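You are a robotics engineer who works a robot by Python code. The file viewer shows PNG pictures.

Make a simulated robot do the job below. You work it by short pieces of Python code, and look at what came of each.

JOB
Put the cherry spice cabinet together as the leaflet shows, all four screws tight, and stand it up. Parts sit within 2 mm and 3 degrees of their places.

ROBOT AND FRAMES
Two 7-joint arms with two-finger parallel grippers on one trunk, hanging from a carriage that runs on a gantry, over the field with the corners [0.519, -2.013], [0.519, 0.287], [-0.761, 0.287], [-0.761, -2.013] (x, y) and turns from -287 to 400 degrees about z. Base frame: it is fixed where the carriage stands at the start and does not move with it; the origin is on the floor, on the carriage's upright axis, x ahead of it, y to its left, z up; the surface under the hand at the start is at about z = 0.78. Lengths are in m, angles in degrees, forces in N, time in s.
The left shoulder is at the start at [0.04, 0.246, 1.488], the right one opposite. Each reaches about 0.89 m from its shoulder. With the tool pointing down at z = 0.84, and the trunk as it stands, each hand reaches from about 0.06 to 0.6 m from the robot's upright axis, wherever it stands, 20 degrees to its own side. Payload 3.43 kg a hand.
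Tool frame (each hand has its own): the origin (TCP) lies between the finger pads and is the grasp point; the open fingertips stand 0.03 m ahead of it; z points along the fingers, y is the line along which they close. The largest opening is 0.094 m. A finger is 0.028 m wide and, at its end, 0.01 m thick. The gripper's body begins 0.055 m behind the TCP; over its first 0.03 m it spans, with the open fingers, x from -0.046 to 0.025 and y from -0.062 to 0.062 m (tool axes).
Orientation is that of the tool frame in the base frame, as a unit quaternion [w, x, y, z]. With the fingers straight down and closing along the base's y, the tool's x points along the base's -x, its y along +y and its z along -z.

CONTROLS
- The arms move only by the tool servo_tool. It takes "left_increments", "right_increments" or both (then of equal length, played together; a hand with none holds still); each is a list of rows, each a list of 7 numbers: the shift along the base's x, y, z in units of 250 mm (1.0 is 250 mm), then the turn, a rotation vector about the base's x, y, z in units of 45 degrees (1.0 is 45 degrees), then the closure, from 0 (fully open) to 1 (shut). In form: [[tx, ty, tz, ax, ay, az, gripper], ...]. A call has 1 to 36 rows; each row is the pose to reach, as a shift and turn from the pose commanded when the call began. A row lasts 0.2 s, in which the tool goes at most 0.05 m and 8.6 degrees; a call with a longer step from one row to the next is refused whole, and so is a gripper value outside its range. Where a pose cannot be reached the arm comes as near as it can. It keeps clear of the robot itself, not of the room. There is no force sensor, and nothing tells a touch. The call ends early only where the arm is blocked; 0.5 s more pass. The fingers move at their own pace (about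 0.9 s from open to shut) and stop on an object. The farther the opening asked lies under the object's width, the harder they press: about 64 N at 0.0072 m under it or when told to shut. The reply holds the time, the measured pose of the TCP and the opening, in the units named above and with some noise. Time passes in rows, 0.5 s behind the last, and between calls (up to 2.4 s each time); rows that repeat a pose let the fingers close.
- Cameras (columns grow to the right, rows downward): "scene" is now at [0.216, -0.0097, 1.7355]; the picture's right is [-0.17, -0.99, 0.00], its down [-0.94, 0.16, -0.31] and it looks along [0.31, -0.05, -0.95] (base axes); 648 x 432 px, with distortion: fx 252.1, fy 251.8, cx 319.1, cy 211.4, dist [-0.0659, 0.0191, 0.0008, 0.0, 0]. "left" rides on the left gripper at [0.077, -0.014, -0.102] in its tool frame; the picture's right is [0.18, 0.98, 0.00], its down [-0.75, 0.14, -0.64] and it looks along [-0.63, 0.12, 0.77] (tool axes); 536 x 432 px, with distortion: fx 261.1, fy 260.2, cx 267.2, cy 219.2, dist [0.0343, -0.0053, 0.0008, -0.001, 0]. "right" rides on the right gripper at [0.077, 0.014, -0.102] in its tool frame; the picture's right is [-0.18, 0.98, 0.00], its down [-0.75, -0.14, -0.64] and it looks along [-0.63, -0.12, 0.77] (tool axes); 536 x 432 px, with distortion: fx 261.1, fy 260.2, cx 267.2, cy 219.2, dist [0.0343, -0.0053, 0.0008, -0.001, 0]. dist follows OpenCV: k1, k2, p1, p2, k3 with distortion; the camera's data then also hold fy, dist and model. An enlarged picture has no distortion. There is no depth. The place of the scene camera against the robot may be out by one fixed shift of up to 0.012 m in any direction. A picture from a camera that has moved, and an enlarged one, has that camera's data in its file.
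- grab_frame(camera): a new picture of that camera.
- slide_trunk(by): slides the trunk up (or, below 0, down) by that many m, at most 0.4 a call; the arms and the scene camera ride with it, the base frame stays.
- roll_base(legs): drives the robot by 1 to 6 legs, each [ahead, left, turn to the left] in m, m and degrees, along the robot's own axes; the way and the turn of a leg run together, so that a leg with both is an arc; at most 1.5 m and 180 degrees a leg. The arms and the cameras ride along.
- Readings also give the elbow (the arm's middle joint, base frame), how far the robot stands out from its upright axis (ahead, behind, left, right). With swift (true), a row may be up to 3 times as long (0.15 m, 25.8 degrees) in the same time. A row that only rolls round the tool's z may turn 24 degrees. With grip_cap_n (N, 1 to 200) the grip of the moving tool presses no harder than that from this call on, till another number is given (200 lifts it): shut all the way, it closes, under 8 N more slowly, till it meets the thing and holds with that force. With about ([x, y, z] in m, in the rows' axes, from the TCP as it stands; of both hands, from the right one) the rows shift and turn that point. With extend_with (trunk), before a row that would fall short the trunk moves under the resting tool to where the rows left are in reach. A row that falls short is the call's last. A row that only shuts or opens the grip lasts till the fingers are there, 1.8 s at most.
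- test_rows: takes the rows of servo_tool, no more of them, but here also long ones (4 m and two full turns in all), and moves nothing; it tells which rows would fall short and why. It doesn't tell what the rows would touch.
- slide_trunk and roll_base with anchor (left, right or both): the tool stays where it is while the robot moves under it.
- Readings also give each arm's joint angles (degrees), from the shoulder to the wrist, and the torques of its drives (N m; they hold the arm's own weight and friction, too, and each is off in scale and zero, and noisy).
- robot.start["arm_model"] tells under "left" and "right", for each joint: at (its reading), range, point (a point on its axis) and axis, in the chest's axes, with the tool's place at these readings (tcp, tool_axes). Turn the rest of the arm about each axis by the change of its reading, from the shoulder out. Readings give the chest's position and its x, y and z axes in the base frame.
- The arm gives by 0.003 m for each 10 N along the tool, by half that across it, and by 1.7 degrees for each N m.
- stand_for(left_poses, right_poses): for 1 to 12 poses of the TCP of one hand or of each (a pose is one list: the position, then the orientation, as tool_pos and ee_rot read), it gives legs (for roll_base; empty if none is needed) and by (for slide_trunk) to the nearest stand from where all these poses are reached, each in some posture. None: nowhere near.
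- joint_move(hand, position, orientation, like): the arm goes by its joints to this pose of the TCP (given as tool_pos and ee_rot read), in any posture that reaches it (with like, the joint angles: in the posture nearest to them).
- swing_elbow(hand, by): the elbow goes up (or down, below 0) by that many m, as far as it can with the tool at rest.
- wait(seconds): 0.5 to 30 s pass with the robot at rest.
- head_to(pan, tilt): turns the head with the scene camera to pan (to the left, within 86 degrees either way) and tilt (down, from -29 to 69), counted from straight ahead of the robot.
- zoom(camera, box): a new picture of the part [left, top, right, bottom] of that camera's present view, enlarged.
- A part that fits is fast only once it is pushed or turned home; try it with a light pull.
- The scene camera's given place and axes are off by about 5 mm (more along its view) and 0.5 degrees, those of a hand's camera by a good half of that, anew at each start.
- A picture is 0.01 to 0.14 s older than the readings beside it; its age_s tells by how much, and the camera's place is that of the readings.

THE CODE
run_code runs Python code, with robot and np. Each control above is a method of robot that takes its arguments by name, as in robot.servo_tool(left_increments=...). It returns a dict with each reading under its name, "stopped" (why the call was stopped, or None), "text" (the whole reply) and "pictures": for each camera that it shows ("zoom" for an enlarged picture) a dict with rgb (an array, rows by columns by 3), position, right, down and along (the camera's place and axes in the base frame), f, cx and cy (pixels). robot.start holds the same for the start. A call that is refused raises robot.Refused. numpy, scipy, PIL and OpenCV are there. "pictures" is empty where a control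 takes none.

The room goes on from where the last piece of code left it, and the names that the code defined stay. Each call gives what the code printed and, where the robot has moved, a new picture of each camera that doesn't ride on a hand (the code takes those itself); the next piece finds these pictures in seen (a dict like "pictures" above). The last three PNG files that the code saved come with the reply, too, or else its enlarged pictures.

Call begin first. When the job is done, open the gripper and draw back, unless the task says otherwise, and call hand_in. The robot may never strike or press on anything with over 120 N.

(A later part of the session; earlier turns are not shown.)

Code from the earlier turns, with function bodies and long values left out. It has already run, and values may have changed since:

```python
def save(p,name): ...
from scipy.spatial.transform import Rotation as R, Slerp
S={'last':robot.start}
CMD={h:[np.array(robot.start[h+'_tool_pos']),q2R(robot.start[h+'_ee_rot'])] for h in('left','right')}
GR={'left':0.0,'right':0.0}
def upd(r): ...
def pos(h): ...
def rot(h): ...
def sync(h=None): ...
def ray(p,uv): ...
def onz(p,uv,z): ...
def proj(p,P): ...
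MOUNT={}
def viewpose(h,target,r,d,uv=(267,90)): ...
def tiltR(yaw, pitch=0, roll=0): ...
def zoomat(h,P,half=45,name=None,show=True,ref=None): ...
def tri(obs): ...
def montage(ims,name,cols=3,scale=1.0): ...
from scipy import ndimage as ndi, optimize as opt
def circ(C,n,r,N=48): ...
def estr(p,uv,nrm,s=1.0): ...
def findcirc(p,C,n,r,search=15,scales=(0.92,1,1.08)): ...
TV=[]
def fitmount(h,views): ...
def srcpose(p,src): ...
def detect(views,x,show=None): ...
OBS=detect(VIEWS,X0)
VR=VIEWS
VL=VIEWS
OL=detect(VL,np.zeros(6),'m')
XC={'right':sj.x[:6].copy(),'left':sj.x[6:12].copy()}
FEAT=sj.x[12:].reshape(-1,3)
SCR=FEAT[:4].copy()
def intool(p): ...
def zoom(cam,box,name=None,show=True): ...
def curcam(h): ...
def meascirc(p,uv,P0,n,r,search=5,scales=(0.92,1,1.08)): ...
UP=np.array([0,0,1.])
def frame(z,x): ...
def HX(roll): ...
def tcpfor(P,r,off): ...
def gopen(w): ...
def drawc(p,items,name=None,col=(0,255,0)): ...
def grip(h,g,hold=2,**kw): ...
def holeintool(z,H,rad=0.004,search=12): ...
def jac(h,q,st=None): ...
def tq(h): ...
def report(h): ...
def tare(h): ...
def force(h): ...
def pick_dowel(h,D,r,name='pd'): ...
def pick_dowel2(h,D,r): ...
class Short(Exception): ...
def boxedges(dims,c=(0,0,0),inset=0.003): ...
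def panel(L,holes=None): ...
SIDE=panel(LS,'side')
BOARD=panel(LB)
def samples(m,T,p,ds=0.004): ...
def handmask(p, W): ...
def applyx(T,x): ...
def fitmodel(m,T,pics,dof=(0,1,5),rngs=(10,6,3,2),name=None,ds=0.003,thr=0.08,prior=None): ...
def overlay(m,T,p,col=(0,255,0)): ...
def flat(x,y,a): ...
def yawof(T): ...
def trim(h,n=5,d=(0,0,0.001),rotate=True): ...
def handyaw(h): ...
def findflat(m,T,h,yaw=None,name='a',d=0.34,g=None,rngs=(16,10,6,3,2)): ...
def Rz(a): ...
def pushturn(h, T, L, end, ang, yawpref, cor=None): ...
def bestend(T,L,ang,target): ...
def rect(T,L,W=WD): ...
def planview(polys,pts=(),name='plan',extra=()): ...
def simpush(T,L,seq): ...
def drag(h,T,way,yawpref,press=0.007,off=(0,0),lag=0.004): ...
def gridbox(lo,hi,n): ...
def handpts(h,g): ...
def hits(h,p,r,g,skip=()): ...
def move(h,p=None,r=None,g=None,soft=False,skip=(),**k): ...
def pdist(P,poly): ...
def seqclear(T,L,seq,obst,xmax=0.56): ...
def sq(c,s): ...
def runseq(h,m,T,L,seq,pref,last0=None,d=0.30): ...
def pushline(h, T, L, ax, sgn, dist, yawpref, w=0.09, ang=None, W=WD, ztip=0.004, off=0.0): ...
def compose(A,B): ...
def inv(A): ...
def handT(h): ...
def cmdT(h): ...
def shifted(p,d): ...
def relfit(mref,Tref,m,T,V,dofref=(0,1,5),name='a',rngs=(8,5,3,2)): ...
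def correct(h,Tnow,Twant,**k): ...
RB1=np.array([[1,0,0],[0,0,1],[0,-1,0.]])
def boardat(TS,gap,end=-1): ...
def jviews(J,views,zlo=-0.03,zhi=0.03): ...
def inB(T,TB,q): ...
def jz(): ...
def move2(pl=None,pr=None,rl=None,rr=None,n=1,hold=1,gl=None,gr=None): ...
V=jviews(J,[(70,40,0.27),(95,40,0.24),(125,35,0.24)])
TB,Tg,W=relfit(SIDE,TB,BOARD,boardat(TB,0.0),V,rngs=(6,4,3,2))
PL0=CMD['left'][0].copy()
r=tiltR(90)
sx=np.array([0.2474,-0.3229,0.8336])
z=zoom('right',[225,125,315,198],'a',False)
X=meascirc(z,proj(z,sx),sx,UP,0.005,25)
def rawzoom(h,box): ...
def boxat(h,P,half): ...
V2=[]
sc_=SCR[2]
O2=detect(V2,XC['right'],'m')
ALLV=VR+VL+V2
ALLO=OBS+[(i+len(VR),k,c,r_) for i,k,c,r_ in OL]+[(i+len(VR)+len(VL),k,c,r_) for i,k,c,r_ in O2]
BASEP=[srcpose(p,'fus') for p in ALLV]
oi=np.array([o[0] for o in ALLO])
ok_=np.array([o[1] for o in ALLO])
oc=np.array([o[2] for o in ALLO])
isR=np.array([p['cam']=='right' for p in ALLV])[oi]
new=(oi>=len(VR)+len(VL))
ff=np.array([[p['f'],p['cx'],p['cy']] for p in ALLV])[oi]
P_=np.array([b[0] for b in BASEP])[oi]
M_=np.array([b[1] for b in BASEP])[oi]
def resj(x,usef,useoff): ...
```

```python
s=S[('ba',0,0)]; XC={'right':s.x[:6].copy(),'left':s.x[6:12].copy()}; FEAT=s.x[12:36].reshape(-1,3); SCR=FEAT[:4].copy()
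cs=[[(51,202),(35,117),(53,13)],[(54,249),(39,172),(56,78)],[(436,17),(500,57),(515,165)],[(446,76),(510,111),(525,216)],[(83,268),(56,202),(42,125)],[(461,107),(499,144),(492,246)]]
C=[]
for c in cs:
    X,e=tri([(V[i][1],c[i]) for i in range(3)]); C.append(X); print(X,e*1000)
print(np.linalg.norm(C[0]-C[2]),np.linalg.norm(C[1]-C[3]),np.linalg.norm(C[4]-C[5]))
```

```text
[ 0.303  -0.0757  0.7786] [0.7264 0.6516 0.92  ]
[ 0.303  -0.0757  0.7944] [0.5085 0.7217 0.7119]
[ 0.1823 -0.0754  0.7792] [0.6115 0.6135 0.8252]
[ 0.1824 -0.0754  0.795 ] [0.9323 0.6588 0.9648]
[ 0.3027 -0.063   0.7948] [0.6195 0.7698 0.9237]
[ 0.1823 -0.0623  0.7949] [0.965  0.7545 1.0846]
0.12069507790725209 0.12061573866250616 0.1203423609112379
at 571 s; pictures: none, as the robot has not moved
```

```python
LS,LB,WD,TH=0.270,0.206,0.120,0.016; ZT=0.7795; ZS=ZT+TH; HY=0.115
def mkmodels():
    global SIDE,BOARD
    SIDE=panel(LS); BOARD=panel(LB)
    for s in(-1,1):
        SIDE['circ']+=[(np.array([0.020,s*HY,TH/2]),UP,0.0039),(np.array([-0.025,s*HY,TH/2]),UP,0.0036),(np.array([-0.025,s*HY,-TH/2]),-UP,0.005)]
        BOARD['circ']+=[(np.array([0.020,s*LB/2,0]),np.array([0,s*1.,0]),0.0042),(np.array([-0.025,s*LB/2,0]),np.array([0,s*1.,0]),0.0027)]
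    for m,L in((SIDE,LS),(BOARD,LB)):
        for gx in(0.0464,0.0504): m['edges'].append((np.array([gx,-L/2+0.003,TH/2]),np.array([gx,L/2-0.003,TH/2]),UP,UP))
mkmodels()
def boardat(TS,gap,end=-1): return compose(TS,(np.array([0,end*HY,TH/2+LB/2+gap]),RB1 if end==-1 else np.array([[1,0,0],[0,0,-1],[0,1,0.]])))
TB=fitmodel(SIDE,(np.array([0.243,0.059,ZT+TH/2]),TB[1]),[v[1] for v in V],dof=(0,1,2,5),rngs=(6,3,2))
def centre_on(h,C,rad,want=(0,0),tol=0.0005,box=None,n=5,search=22,gain=0.8):
    C=np.array(C,float); hist=[]
    for i in range(n):
        z=zoomat(h,C,45) if box is None else zoom(h,box)
        f=findcirc(z,C,UP,rad,search,(0.97,1.0,1.03))
        if f is None or f['q']<0.45: save(drawc(z,[circ(C,UP,rad)]),'a.png'); raise Short('no circle %s'%(f and f['q']))
        X=onz(z,f['c'],C[2])[0]; t=z['TR'].T@(X-z['TP']); e=t[:2]-want; print('   centre err mm',np.round(e*1000,2),'z %.1f d %.2f q %.2f'%(t[2]*1000,f['r']*2000,f['q']))
        hist.append(CMD[h][0]+z['TR']@np.array([*e,0]))
        if np.linalg.norm(e)<tol or i==n-1: break
        tg=np.mean(hist,0); tg[2]=CMD[h][0][2]
        if np.linalg.norm(tg-CMD[h][0])<0.0007: tg[2]+=0.0007*(1 if i%2 else -1)
        move(h,tg,hold=1,quiet=True)
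    return z,X,t
r=tiltR(90); sx=SCR[3].copy()
move('right',[0.25,-0.36,0.96],r,g=gopen(0.03)); trim('right',4)
move('right',tcpfor(sx,r,[0,0,0.045]),r,g=gopen(0.022),quiet=True)
move('right',tcpfor(sx,r,[0,0,0.0215]),r,step=0.015,hold=1)
z,X,t=centre_on('right',sx,0.005,box=[225,125,315,198]); save(z,'a.png')
```

```text
fit pos [0.2433 0.0569 0.7885] eul [ 0.    0.   -0.51] n 370 inl 0.62
right at [ 0.2505 -0.3594  0.962 ] err mm [0.5 0.6 2. ] ang 0.3 open 0.0298
right trim mm [1.22 0.17 2.03] deg [-0.16 -0.16 -0.4 ]
right at [ 0.2463 -0.3217  0.8557] err mm [-0.8  1.6  0.3] ang 0.3 open 0.0218
   centre err mm [ 0.36 -1.12] z 22.3 d 9.89 q 0.88
   centre err mm [ 1.12 -0.29] z 20.4 d 9.81 q 0.94
   centre err mm [ 1.14 -0.18] z 20.4 d 9.80 q 0.88
   centre err mm [ 0.26 -0.92] z 19.3 d 9.87 q 0.79
   centre err mm [-0.42 -0.7 ] z 21.6 d 9.87 q 0.92
at 578 s; pictures: scene, a.png
```

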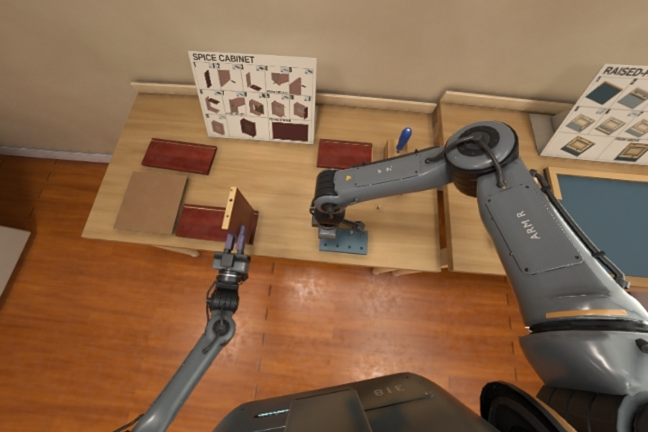

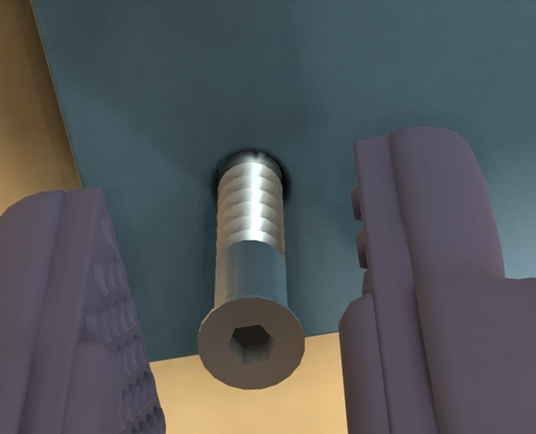

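```python
grip('right',gopen(0.011)); grip('right',1.0,3)
z1=zoom('right',[215,100,335,197])
move('right',CMD['right'][0]+[0,0,0.03],step=0.008,hold=1); report('right')
move('right',CMD['right'][0]+[0,0,0.05],step=0.02,hold=1)
z2=zoom('right',[215,100,335,197])
montage([z1,z2,drawc(intool(z2),[circ([0,0,0.0215],UP,0.005),circ([0,0,0.0715],UP,0.0025),[[0,0,0.0215],[0,0,0.0715]]])],'m',3)
```

```text
right opening 0.0109 None
right opening 0.008 None
right at [ 0.2469 -0.3239  0.8842] err mm [-1.8  0.8 -1.9] ang 0.3 open 0.008
right cmd [ 0.2487 -0.3247  0.8861] read-cmd [-1.8  0.8 -1.9] rot [-0.24  0.08  0.16] tq [18.02  0.87  9.06  1.64 -0.15  0.31  0.01] open 0.008
right at [ 0.2478 -0.3256  0.9358] err mm [-0.9 -0.9 -0.3] ang 0.2 open 0.008
at 582 s; pictures: scene, m.png
```

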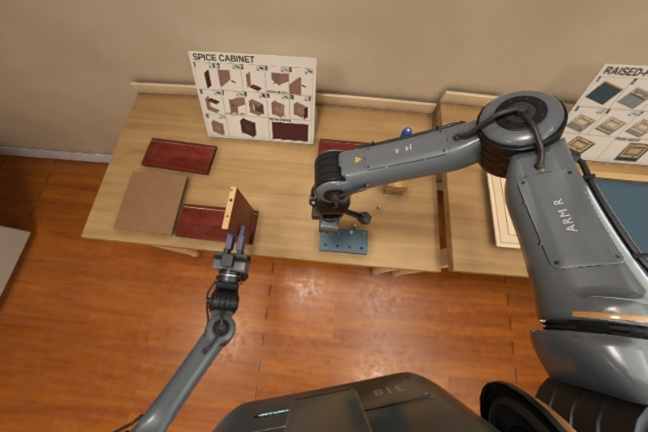

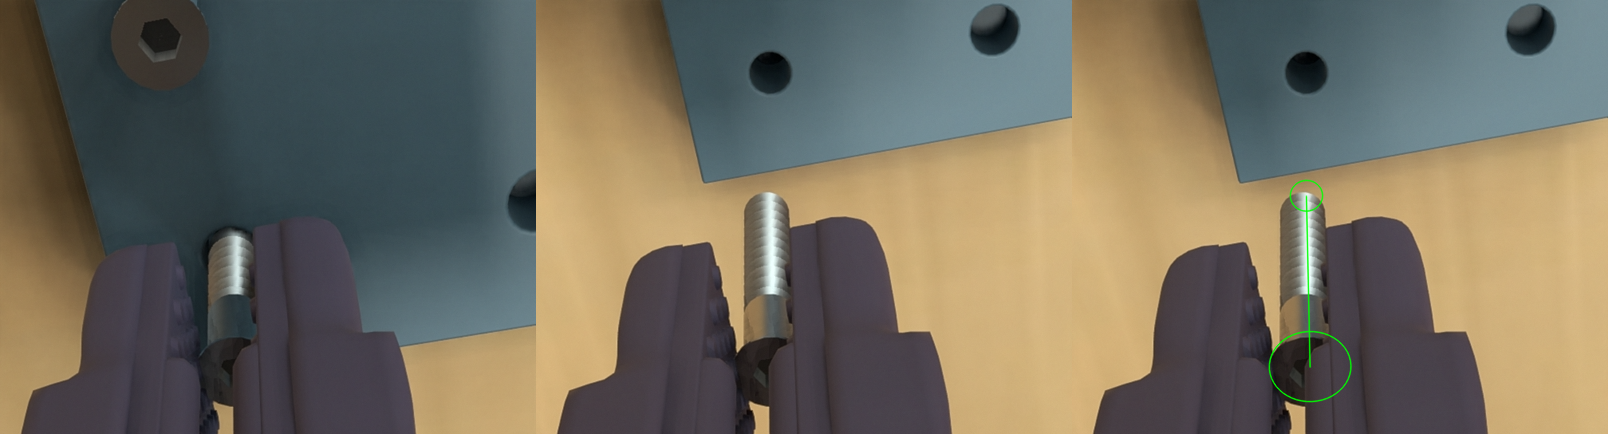

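```python
move('right',[0.235,-0.17,0.93],r,hold=1)
tipw=pos('right')+[0,0,-0.05]
zl=zoomat('left',tipw,55,'a',False); zr=zoom('right',[215,100,335,197])
Tr=(zr['TP'],zr['TR'])
montage([drawc(zl,[[Tr[0]+Tr[1]@[0,0,0.0215],Tr[0]+Tr[1]@[0,0,0.0715]]]),zl,zr],'m',3)
```

```text
right at [ 0.2325 -0.1703  0.9265] err mm [-2.5 -0.3 -3.5] ang 0.2 open 0.008
at 584 s; pictures: scene, m.png
```

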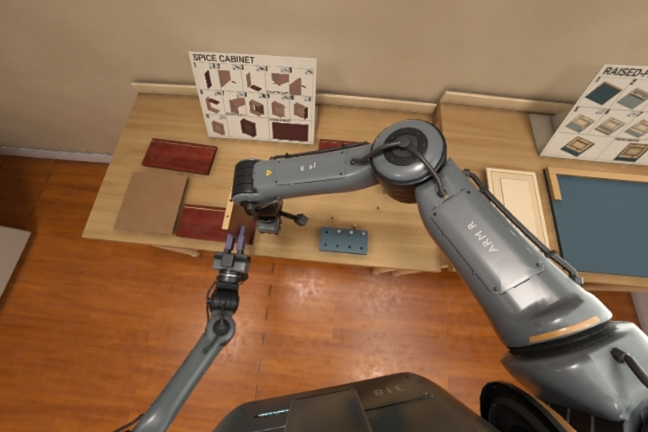

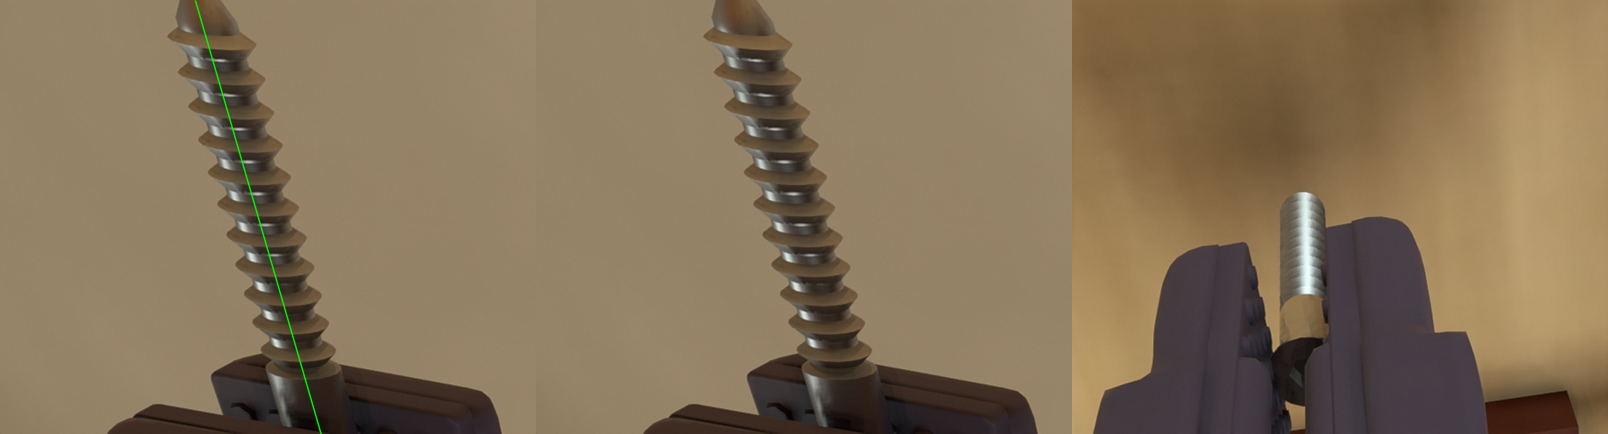

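```python
zl=zoomat('left',tipw+[0,0,-0.012],65,'a',False)
save(drawc(zl,[[Tr[0]+Tr[1]@[0,0,0.0215],Tr[0]+Tr[1]@[0,0,0.0715]]]),'a.png')
move('right',[0.30,-0.45,1.00],r); move('right',[0.30,-0.56,1.14],r)
move('left',PL0+[0,0,0.055],step=0.01,hold=1)
move('left',[0.188,-0.10,0.95],step=0.01,hold=1)
rows=[[0,0,0,a/45,0,0,1] for a in np.linspace(6,180,30)]
t=robot.test_rows(left_increments=rows); print(t['text'])
```

```text
right at [ 0.2979 -0.4493  1.0006] err mm [-2.1  0.7  0.6] ang 0.2 open 0.008
right at [ 0.2984 -0.5589  1.1389] err mm [-1.6  1.1 -1.1] ang 0.2 open 0.008
left at [ 0.1865 -0.0569  0.9505] err mm [-1.4 -0.2 -1.3] ang 0.3 open 0.0199
left at [ 0.1895 -0.0993  0.9498] err mm [ 1.5  0.7 -0.2] ang 0.2 open 0.0199
every row is in reach
at 591 s; pictures: scene, a.png
```

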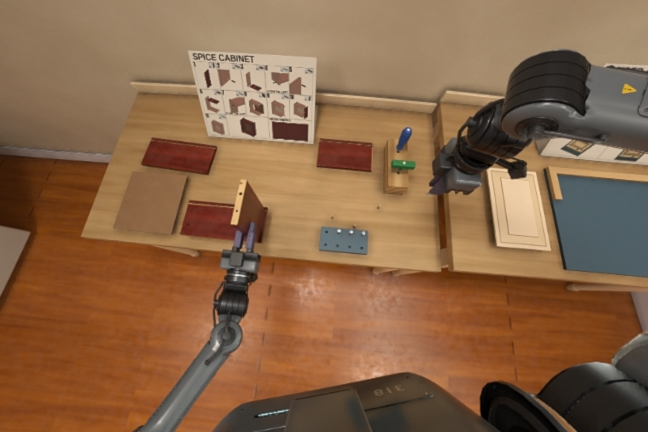

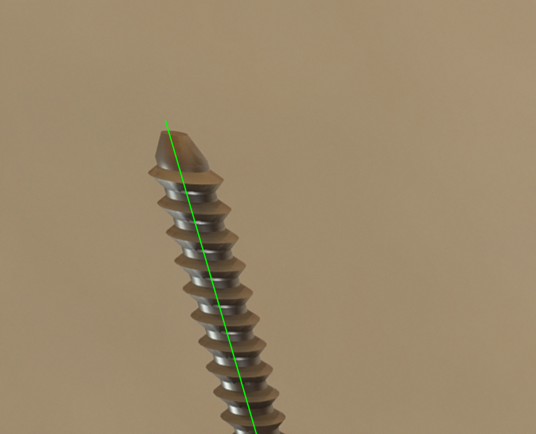

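```python
def rollx(h,a,astep=4,**k): return move(h,None,R.from_euler('x',a,degrees=True)*CMD[h][1],astep=astep,**k)
rollx('left',45,hold=1); report('left'); a=zoom('scene',[170,150,330,290])
rollx('left',45,hold=1); report('left'); b=zoom('scene',[170,130,330,290]); montage([a,b],'m',2)
```

```text
left at [ 0.1893 -0.0993  0.9486] err mm [ 1.3  0.7 -1.4] ang 0.2 open 0.0199
left cmd [ 0.188 -0.1    0.95 ] read-cmd [ 1.3  0.7 -1.4] rot [-0.17 -0.13  0.01] tq [ 5.96  3.11  5.2  10.32  1.29  1.93 -0.18] open 0.0199
left at [ 0.1879 -0.1007  0.9482] err mm [-0.1 -0.7 -1.8] ang 0.2 open 0.0199
left cmd [ 0.188 -0.1    0.95 ] read-cmd [-0.1 -0.7 -1.8] rot [-0.05  0.2  -0.07] tq [5.82 3.62 6.07 9.39 1.48 2.04 0.09] open 0.0199
at 597 s; pictures: scene, m.png
```

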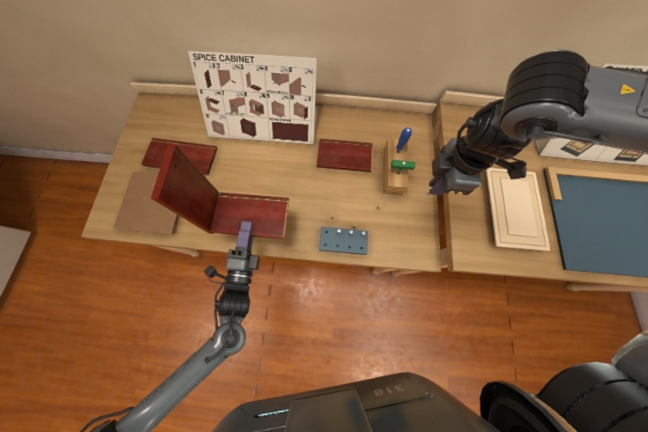

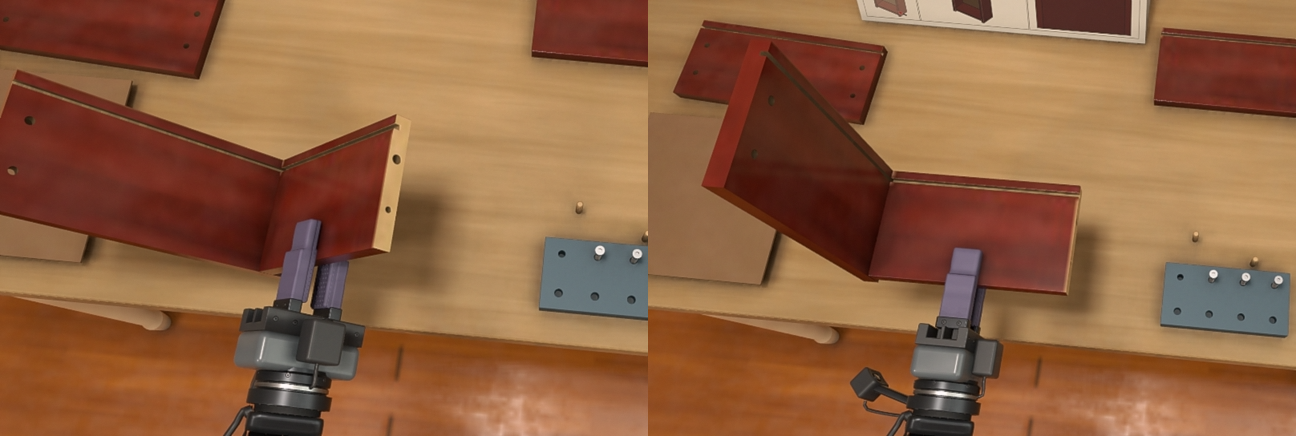

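```python
rollx('left',90,hold=1); report('left'); print(S['last']['left_joint angles'])
move('left',[0.188,-0.185,0.90],step=0.01,hold=1); tare('left')
for zz in(0.890,0.888,0.886,0.884,0.882,0.880):
    move('left',[0.188,-0.185,zz],hold=1,quiet=True); w=force('left'); print(zz,pos('left'),np.round(w,1))
    if w[2]>6: break
print(S['last']['left_joint angles'])
```

```text
left at [ 0.1881 -0.1011  0.9496] err mm [ 0.1 -1.1 -0.4] ang 0.2 open 0.0199
left cmd [ 0.188 -0.1    0.95 ] read-cmd [ 0.1 -1.1 -0.4] rot [-0.16 -0.17  0.03] tq [6.8  2.98 5.8  9.21 1.77 1.92 0.8 ] open 0.0199
[-5.1, 38.3, -63.9, 100.7, 54.4, 6.9, -151.9]
left at [ 0.189  -0.1843  0.8987] err mm [ 1.   0.7 -1.3] ang 0.2 open 0.0199
0.89 [ 0.1881 -0.1854  0.8895] [ 0.6 -0.6  0.1 -0.  -0.1 -0.1]
0.888 [ 0.187  -0.1861  0.888 ] [ 1.7 -1.6 -0.7 -0.  -0.2 -0. ]
0.886 [ 0.1886 -0.1862  0.8867] [ 1.6  0.1  2.6  0.2  0.2 -0.4]
0.884 [ 0.1869 -0.1844  0.8863] [-3.3  1.5  9.1 -0.1 -0.2 -0.4]
[-5.2, 21.5, -66.4, 82.5, 56.7, 14.9, -153.6]
at 608 s; pictures: scene
```

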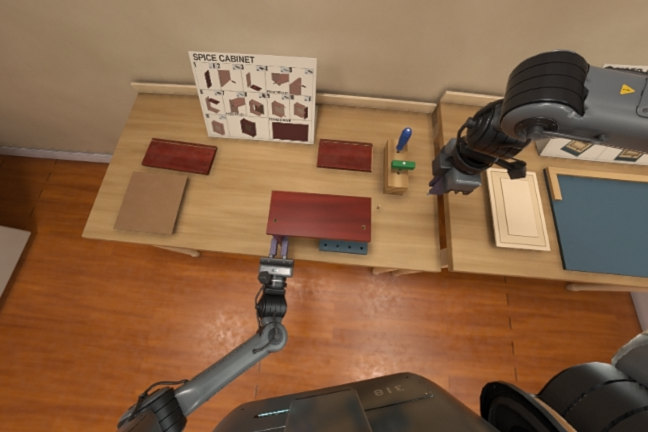

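```python
LB=0.208; mkmodels()
HS=np.array([0.219,-0.185,1.0035]); STIP=np.array([-0.0002,-0.0004,0.0712])
move('right',[0.26,-0.35,1.14],tiltR(120))
move('right',HS+[0,0,0.105],tiltR(120),hold=1); print(S['last']['right_joint angles'])
za=zoomat('right',HS,45,'a',False)
move('right',None,tiltR(210),hold=1,astep=15); zb=zoomat('right',HS,45,'b',False)
move('right',None,tiltR(300),hold=1,astep=15); zc=zoomat('right',HS,45,'c',False); print(S['last']['text'])
montage([drawc(z,[circ(HS,UP,0.005)]) for z in(za,zb,zc)],'m',3)
```

```text
right at [ 0.2585 -0.3516  1.1387] err mm [-1.5 -1.6 -1.3] ang 0.1 open 0.008
right at [ 0.2181 -0.1874  1.1052] err mm [-0.9 -2.4 -3.3] ang 0.2 open 0.008
[104.2, -2.3, -109.1, 94.7, -69.4, 12.5, 81.9]
right at [ 0.22   -0.1859  1.1069] err mm [ 1.  -0.9 -1.6] ang 0.1 open 0.008
right at [ 0.2191 -0.1849  1.1075] err mm [ 0.1  0.1 -1. ] ang 0.3 open 0.008
clock: 616.6
left_tool_pos: [0.1877, -0.1849, 0.8848]
left_ee_rot: [-0.004, 0.701, 0.006, 0.713]
left_opening: 0.0199
left_joint angles: [-4.5, 21.7, -67.6, 82.3, 57.7, 14.5, -152.9]
left_joint torques: [3.03, 0.54, 2.1, 5.35, -0.01, -0.44, 0.53]
left_elbow: [-0.22, -0.0148, 1.0643]
right_tool_pos: [0.2191, -0.1849, 1.1075]
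right_ee_rot: [-0.001, 0.499, 0.866, -0.002]
right_opening: 0.008
right_joint angles: [119.7, -9.6, -126.2, 98.0, -45.3, 24.1, -87.6]
right_joint torques: [16.15, 5.48, 7.43, -4.23, -0.06, 0.12, 0.09]
right_elbow: [0.2115, -0.43, 1.5393]
right joints allow a turn about the tool's z of: [270.0, -90.0]
trunk travel left (down, up): [-0.544, 0.237]
robot x, y, heading: [-0.1594, -0.3585, 14.8]
stands out: [0.461, 0.094, 0.426, 0.312]
chest position: [-0.1581, -0.3566, 1.3912]
chest axes: [[0.9664, 0.2569, 0.0001], [-0.2569, 0.9664, 0.0001], [-0.0001, -0.0001, 1.0]]
head pan, tilt: [-9.8, 71.7]
at 617 s; pictures: scene, m.png
```

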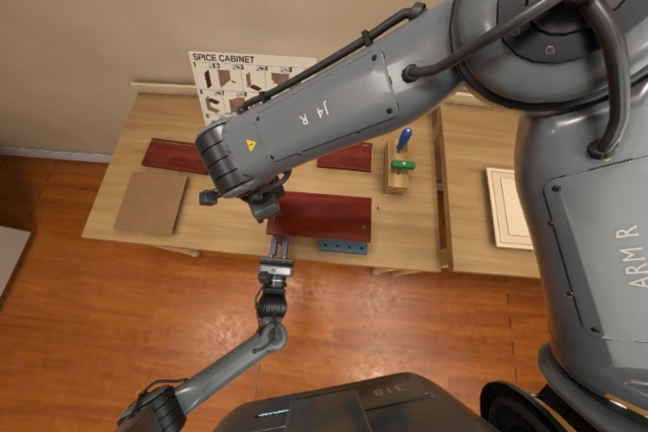

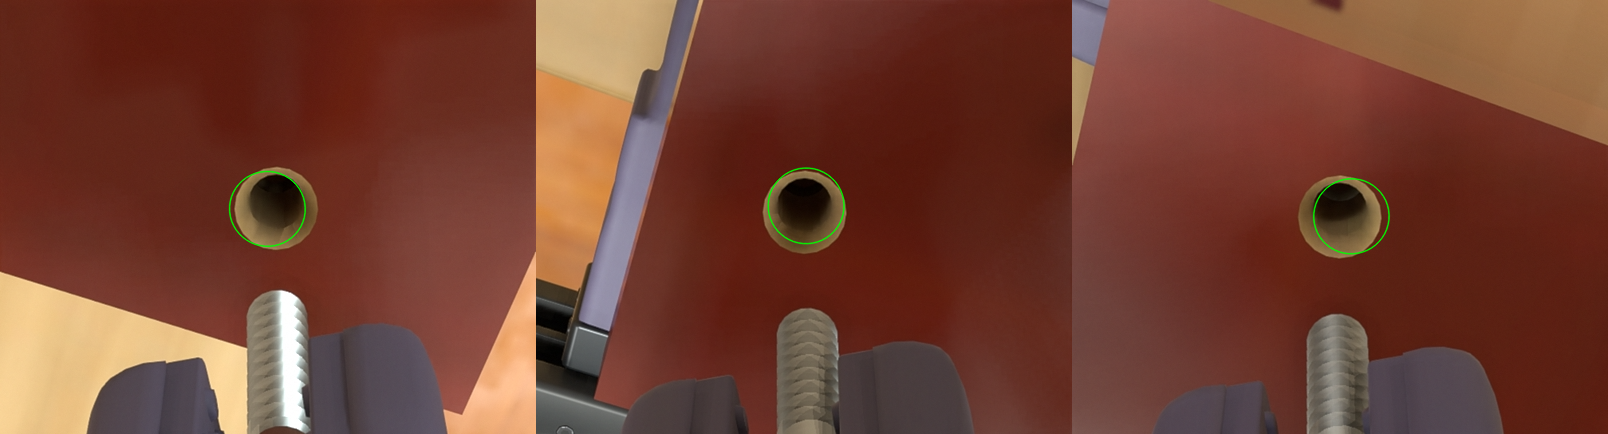

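```python
obs=[]
for z in(za,zb,zc):
    f=findcirc(z,HS,UP,0.00545,16,(0.97,1,1.03)); obs.append((z,f['c'])); print(f['r'],f['q'])
HS,e=tri(obs); print(HS,e)
YAW=370
move('right',None,tiltR(YAW),astep=15,hold=1); trim('right',4); print(S['last']['right_joint angles'])
move('right',tcpfor(HS+[0,0,0.008],tiltR(YAW),STIP),tiltR(YAW),step=0.015,hold=1)
BX=[222,95,312,168]
z,X,t=centre_on('right',HS,0.00545,want=STIP[:2],box=BX,tol=0.0007,n=3); save(z,'a.png')
```

```text
0.005498185206843416 1.0
0.005475114032095586 1.0
0.005502890904563953 1.0
[ 0.2178 -0.1854  1.0032] [0.0001 0.0003 0.0004]
right at [ 0.2173 -0.1854  1.1074] err mm [-1.7 -0.4 -1.1] ang 0.2 open 0.008
right trim mm [-1.85  0.62 -2.02] deg [0.   0.   0.21]
[121.7, -11.2, -128.7, 98.7, -41.4, 24.7, -155.4]
right at [ 0.2183 -0.185   1.0825] err mm [0.7 0.  0.1] ang 0.2 open 0.008
   centre err mm [-0.03  0.87] z 79.7 d 11.01 q 0.83
   centre err mm [0.23 0.73] z 79.9 d 10.98 q 0.83
   centre err mm [ 0.47 -0.52] z 80.3 d 10.97 q 0.81
at 624 s; pictures: scene, a.png
```

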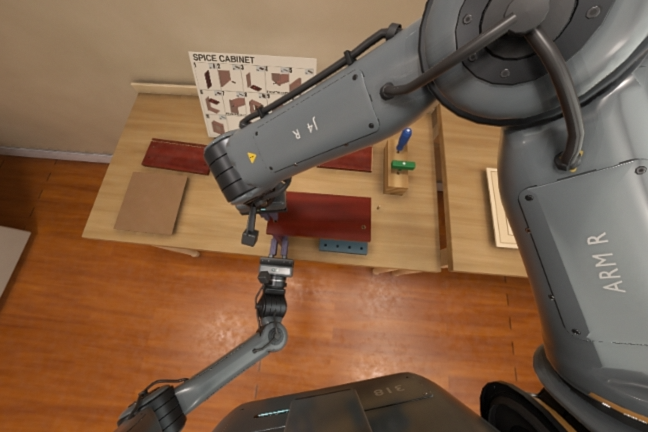

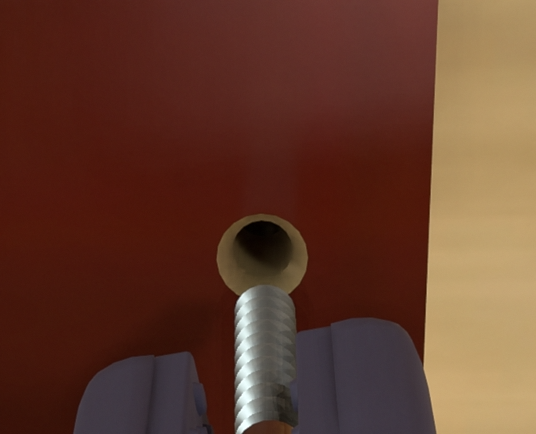

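```python
ZTIP0=HS[2]+STIP[2]   # TCP z at which the tip is level with the surface
move('right',[*CMD['right'][0][:2],ZTIP0+0.002],hold=1,quiet=True); tare('right'); ims=[]
for dep in(0.003,0.007,0.011,0.014,0.016,0.018,0.020,0.022,0.024):
    move('right',[*CMD['right'][0][:2],ZTIP0-dep],hold=1,quiet=True); w=force('right'); print(dep,'depth read %.1f'%((ZTIP0-pos('right')[2])*1000),np.round((pos('right')-CMD['right'][0])*1000,1),np.round(w[:3],1))
    ims.append(zoom('right',[222,115,312,188]))
    if pos('right')[2]-CMD['right'][0][2]>0.003: break
montage(ims[-6:],'m',3)
```

```text
0.003 depth read 1.8 [ 0.5 -0.6  1.2] [-0.5  0.8 -2.3]
0.007 depth read 7.0 [ 0.3  0.6 -0. ] [-0.2  1.3 -1.9]
0.011 depth read 11.8 [-0.2 -1.6 -0.8] [-0.4  0.1 -0.9]
0.014 depth read 12.7 [0.7 0.1 1.3] [ 0.5  0.1 -1.3]
0.016 depth read 15.3 [ 1.3 -0.7  0.7] [-0.1 -0.  -0.9]
0.018 depth read 17.1 [2.3 0.4 0.9] [ 0.5 -0.5 -1.2]
0.02 depth read 18.6 [1.1 0.3 1.4] [-1.3 -1.1  5.3]
0.022 depth read 18.7 [1.  0.2 3.3] [0.4 0.5 5. ]
at 630 s; pictures: scene, m.png
```

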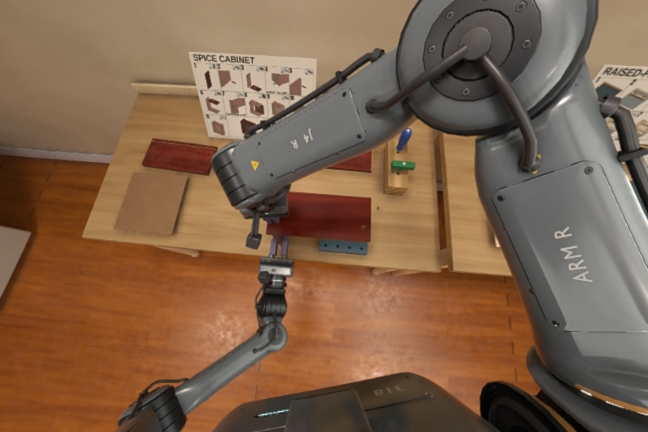

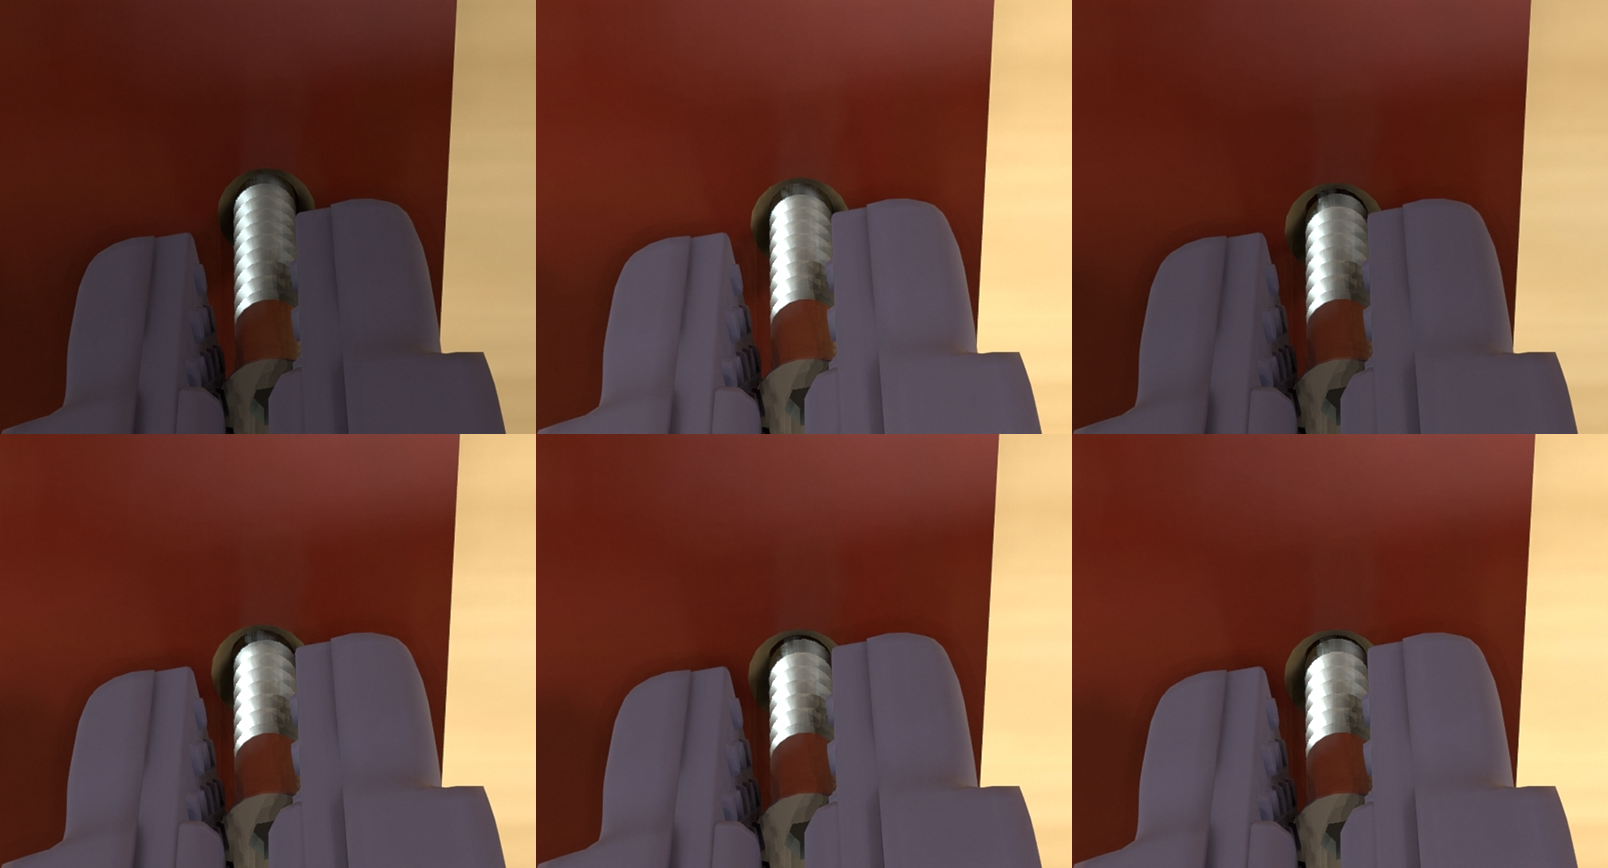

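```python
def spin(h,ang,dz=0.0,step=15,g=None,hold=0):
    # turn about the vertical by ang (deg, + is ccw from above); dz first
    g=GR[h] if g is None else g; n=int(np.ceil(abs(ang)/step)); rows=[]
    if dz: rows.append([0,0,dz/0.25,0,0,0,g])
    ax=-CMD[h][1].as_matrix()[:,2]
    rows+=[[0,0,dz/0.25,*(ax*ang*i/n/45),g] for i in range(1,n+1)]; rows+=[rows[-1]]*hold
    res=upd(robot.servo_tool(**{h+'_increments':rows})); GR[h]=g
    CMD[h]=[CMD[h][0]+[0,0,dz],R.from_rotvec(np.radians(ang)*ax)*CMD[h][1]]
    bad=[l for l in res['text'].split('\n') if 'out of reach' in l or 'block' in l or 'short' in l]
    if res['stopped'] or bad: print('!!!',res['stopped'],bad); sync(h); raise Short(h)
    return res
def lagz(h): return np.degrees((rot(h)*CMD[h][1].inv()).as_rotvec())[2]
ims=[]
for i in range(4):
    spin('right',-78,dz=-0.0007 if i else 0); print('depth read %.1f'%((ZTIP0-pos('right')[2])*1000),np.round((pos('right')-CMD['right'][0])*1000,1),'lag %.1f'%lagz('right'),'t7',tq('right')[6],'j7',S['last']['right_joint angles'][6])
    ims.append(zoom('right',[222,115,312,188]))
montage(ims,'m',2)
```

```text
depth read 18.5 [ 1.2 -0.1  3.5] lag 0.4 t7 0.16 j7 -90.0
depth read 19.6 [0.9 1.  3.1] lag 0.2 t7 0.17 j7 -16.1
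depth read 21.2 [-0.4 -0.6  2.2] lag 0.2 t7 0.23 j7 63.3
depth read 22.9 [ 1.2 -0.5  1.2] lag -0.1 t7 0.22 j7 139.8
at 637 s; pictures: scene, m.png
```

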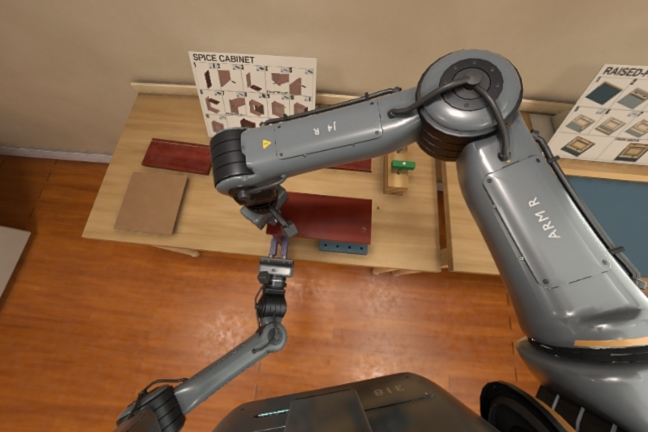

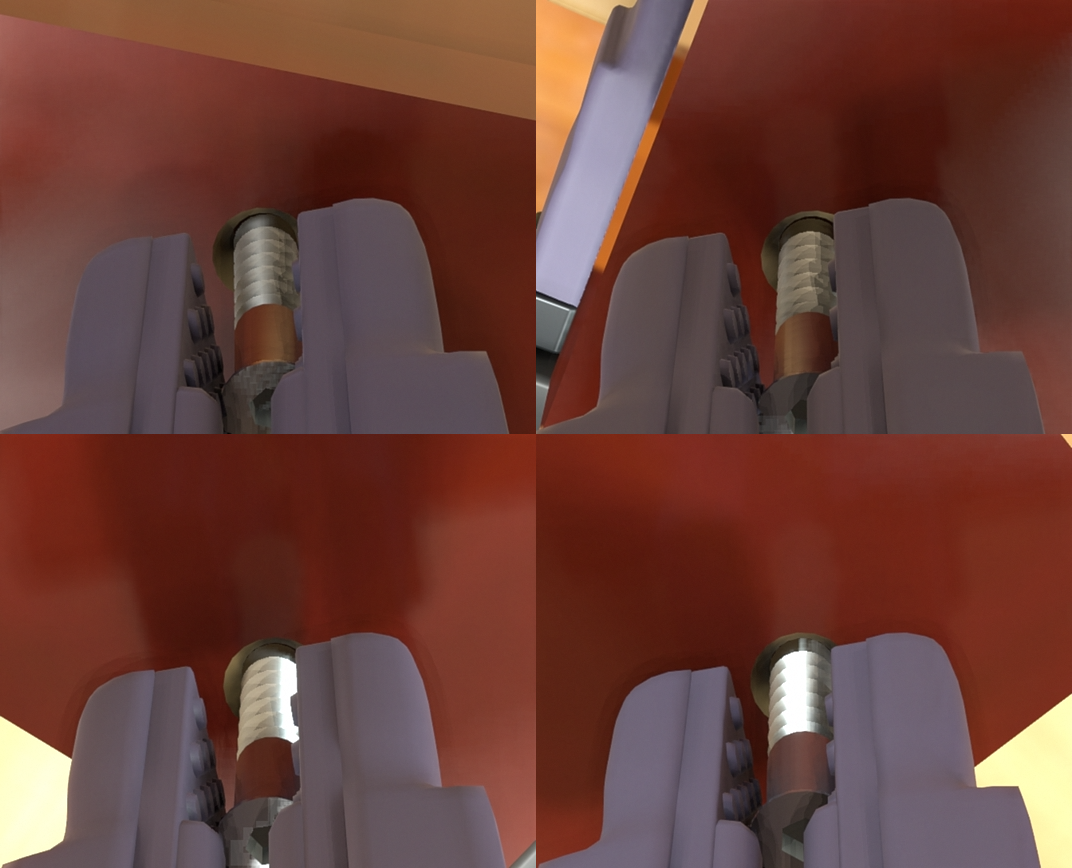

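```python
def headobs(h,C,box=(222,115,312,188)):
    z=zoomat(h,C,45) if box is None else zoom(h,box); f=findcirc(z,C,UP,0.00495,24,(0.97,1,1.03)); return z,f
def windback(h,C,total,parts=3,box=(222,125,312,198)):
    obs=[];ims=[]
    for i in range(parts+1):
        if i: spin(h,total/parts,step=22)
        z,f=headobs(h,C,box)
        if f and f['q']>0.5: obs.append((z,f['c'])); ims.append(drawc(z,[circ(onz(z,f['c'],C[2])[0],UP,f['r'])]))
        else: ims.append(z['rgb'])
    X,e=tri(obs) if len(obs)>1 else (C,0)
    return X,e,ims
move('right',[*CMD['right'][0][:2],ZTIP0-0.022],hold=1,quiet=True)
grip('right',gopen(0.024),3)
HD=np.array([HS[0],HS[1],HS[2]+0.0497-0.022])
HD,e,ims=windback('right',HD,320); print(HD,'above',(HD[2]-HS[2])*1000,e); montage(ims,'m',2); print(S['last']['right_joint angles'])
```

```text
right opening 0.0245 None
[ 0.2172 -0.1852  1.0342] above 30.96938911134273 [0.0011 0.0009 0.0006 0.0005]
[113.0, -12.0, -129.9, 95.0, -43.8, 18.9, -166.3]
at 646 s; pictures: scene, m.png
```

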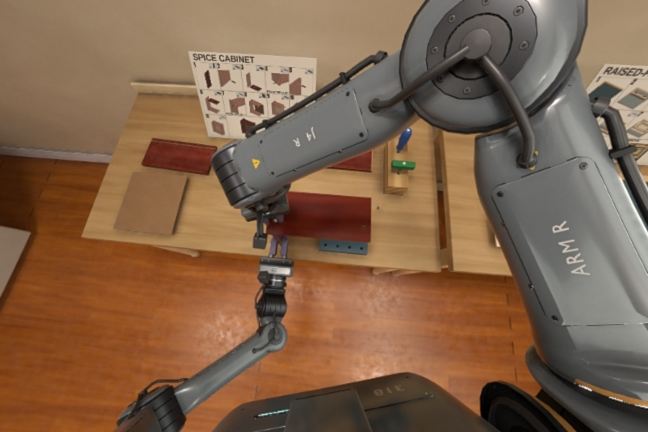

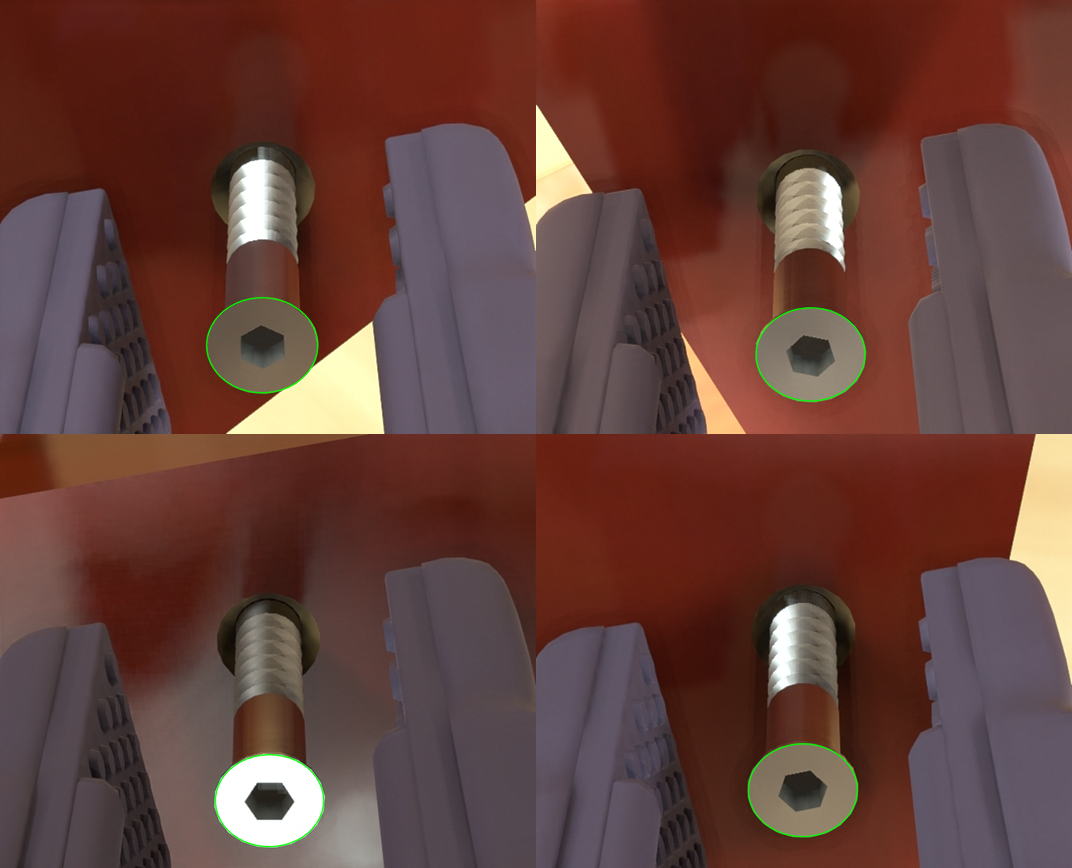

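```python
def hexang(z,X,af=0.004):
    best=[]
    for a in np.arange(0,60,1.0):
        t=np.radians(a+np.arange(7)*60); V=X+af/np.sqrt(3)*np.c_[np.cos(t),np.sin(t),0*t]; s=np.linspace(0.15,0.85,6)[:,None]
        P=np.vstack([V[i]+(V[i+1]-V[i])*s for i in range(6)]); T=np.repeat(np.diff(V,axis=0),6,0)
        uv=proj(z,P); t2=proj(z,P+T*0.01)-uv; t2/=np.linalg.norm(t2,axis=1,keepdims=True); nr=np.c_[t2[:,1],-t2[:,0]]
        best.append(max(np.sqrt(estr(z,uv+nr*o,nr,1.0)).mean() for o in(-1.5,-0.75,0,0.75,1.5)))
    best=np.array(best); w=np.maximum(best-np.percentile(best,70),0); return (np.degrees(np.angle((w*np.exp(1j*np.radians(np.arange(60)*6))).sum()))/6)%60
def screwstate(h,HSx,hgt,box=(222,125,312,198),name=None,z=None):
    if z is None: z=zoom(h,box) if box else zoomat(h,HSx+[0,0,hgt/2],45)
    f=findcirc(z,HSx+[0,0,hgt],UP,0.00495,26,(0.96,0.98,1,1.02,1.04)); g=findcirc(z,HSx,UP,0.0055,18,(1,))
    H0=onz(z,g['c'],HSx[2])[0]; v=ray(z,f['c'])[0]; s=((H0-z['position'])[:2]@v[:2])/(v[:2]@v[:2]); X=z['position']+v*s
    a=hexang(z,X); t=np.radians(a+np.arange(6)*60)
    im=drawc(z,[circ(H0,UP,0.0055),circ(X,UP,0.00495),X+0.004/np.sqrt(3)*np.c_[np.cos(t),np.sin(t),0*t]],name)
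    print('   head above %.2f mm, hex %.1f, q %.2f %.2f, off %.2f, tool %s'%((X[2]-H0[2])*1000,a,f['q'],g['q'],np.linalg.norm((X-H0)[:2])*1000,np.round(z['TR'].T@(X-z['TP'])*1000,1)))
    return X,X[2]-H0[2],a,im
ims=[]
X,hg,a,im=screwstate('right',HS,0.031); ims.append(im)
for k in range(3):
    grip('right',1.0,3); tare('right')
    spin('right',-100,dz=-0.002); print('t7',tq('right')[6],'lag',lagz('right'),force('right')[:3],(pos('right')-CMD['right'][0])*1000)
    move('right',CMD['right'][0]+[0,0,0.0015],quiet=True); grip('right',gopen(0.024),3)
    X,hg,a,im=screwstate('right',HS,hg); ims.append(im)
montage(ims,'m',2)
```

```text
head above 30.89 mm, hex 50.7, q 0.90 0.73, off 0.29, tool [ 0.2 -0.8 18.4]
right opening 0.0083 None
t7 0.22 lag 0.18854757081769777 [ 4.8709 -1.845   0.7601] [0.9371 0.6268 1.9717]
right opening 0.0241 None
   head above 31.03 mm, hex 41.3, q 0.98 0.77, off 0.13, tool [-0.7  0.1 17.8]
right opening 0.0085 None
t7 0.17 lag -0.062425235767620824 [ 2.5184 -0.0435  1.3414] [ 1.2371 -0.4732  1.0717]
right opening 0.0243 None
   head above 30.91 mm, hex 37.6, q 0.88 0.69, off 0.03, tool [ 0.2  0.6 17.6]
right opening 0.0083 None
t7 0.23 lag -0.01801190898123905 [ 1.1038 -0.1233  3.7103] [1.7371 1.3268 1.5717]
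right opening 0.0242 None
   head above 30.59 mm, hex 35.7, q 0.77 0.73, off 0.14, tool [ 1.6 -0.5 16.8]
at 660 s; pictures: scene, m.png
```

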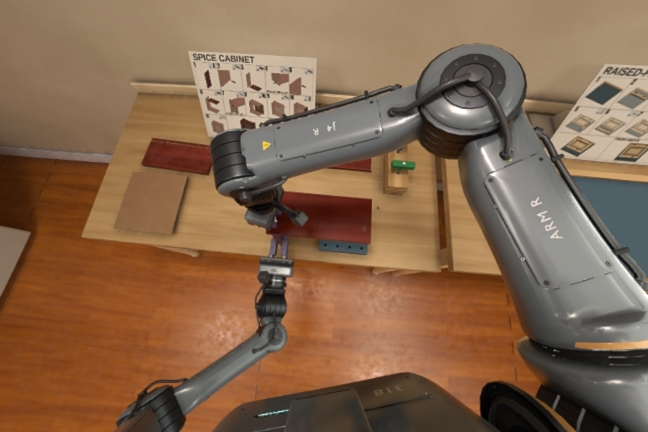

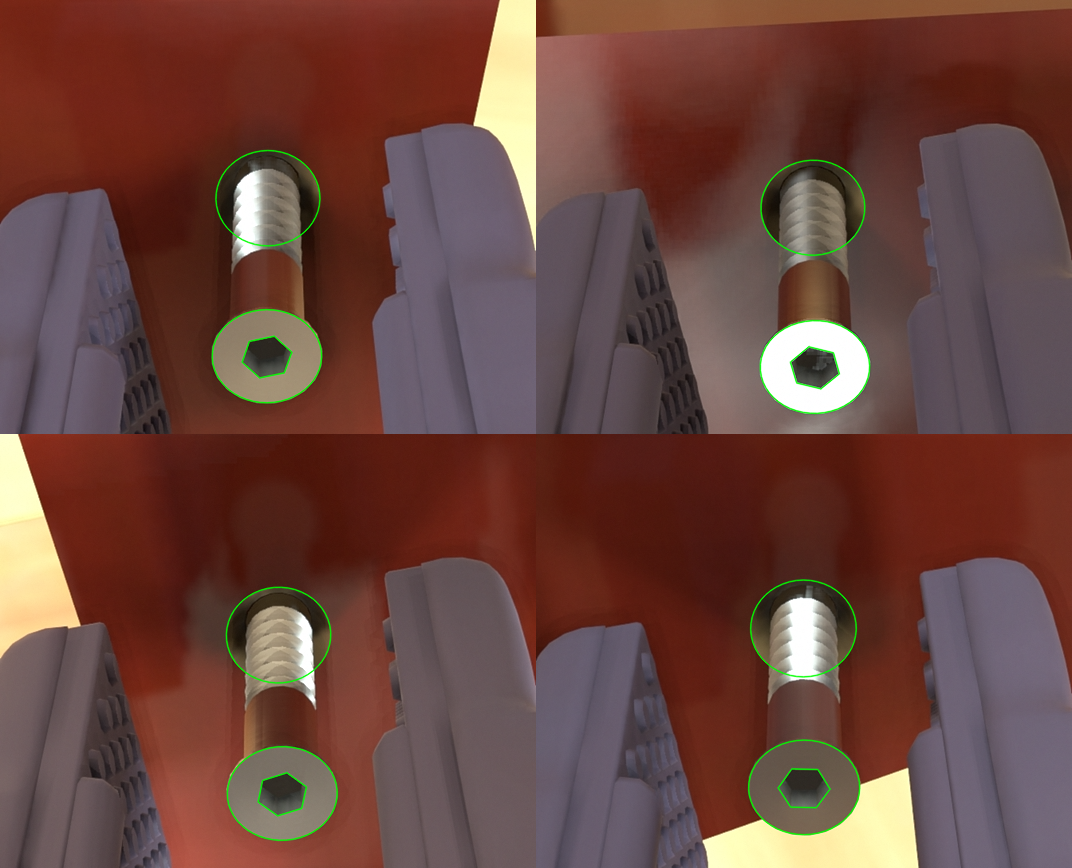

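```python
move('right',CMD['right'][0]+[0,0,0.06],g=gopen(0.06)); print(S['last']['right_joint angles'],handyaw('right'))
move('right',[0.33,-0.50,1.10],tiltR(90))
KT=np.array([0.4806,-0.5509,0.911])
move('right',[0.44,-0.555,1.03],tiltR(90),hold=1); print(S['last']['right_joint angles'])
k1=zoomat('right',[KT+[0,0.04,0],KT-[0,0.04,0],KT+[0.09,0,0.06]],15,'k1',False)
move('right',[0.45,-0.55,1.03],tiltR(30),hold=1); k2=zoomat('right',[KT+[0,0.04,0],KT-[0,0.04,0],KT+[0.09,0,0.06]],15,'k2',False)
move('right',[0.46,-0.55,1.04],tiltR(160),hold=1); k3=zoomat('right',[KT+[0,0.04,0],KT-[0,0.04,0],KT+[0.09,0,0.06]],15,'k3',False)
montage([k1,k2,k3],'m',3)
```

```text
right at [ 0.2182 -0.1856  1.1124] err mm [ 0.9 -1.8  1.5] ang 0.2 open 0.0602
[103.4, -2.0, -107.6, 94.4, -70.9, 11.8, 123.4] 77.99999999999996
right at [ 0.3308 -0.5021  1.0992] err mm [ 0.8 -2.1 -0.8] ang 0.5 open 0.0602
right at [ 0.4437 -0.5585  1.0304] err mm [ 3.7 -3.5  0.4] ang 0.5 open 0.0602
[101.6, 44.5, -127.0, 86.5, -61.7, 10.3, 57.1]
right at [ 0.4513 -0.5495  1.0288] err mm [ 1.3  0.5 -1.2] ang 0.4 open 0.0602
right at [ 0.4621 -0.5505  1.0401] err mm [ 2.1 -0.5  0.1] ang 0.3 open 0.0602
at 673 s; pictures: scene, m.png
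```

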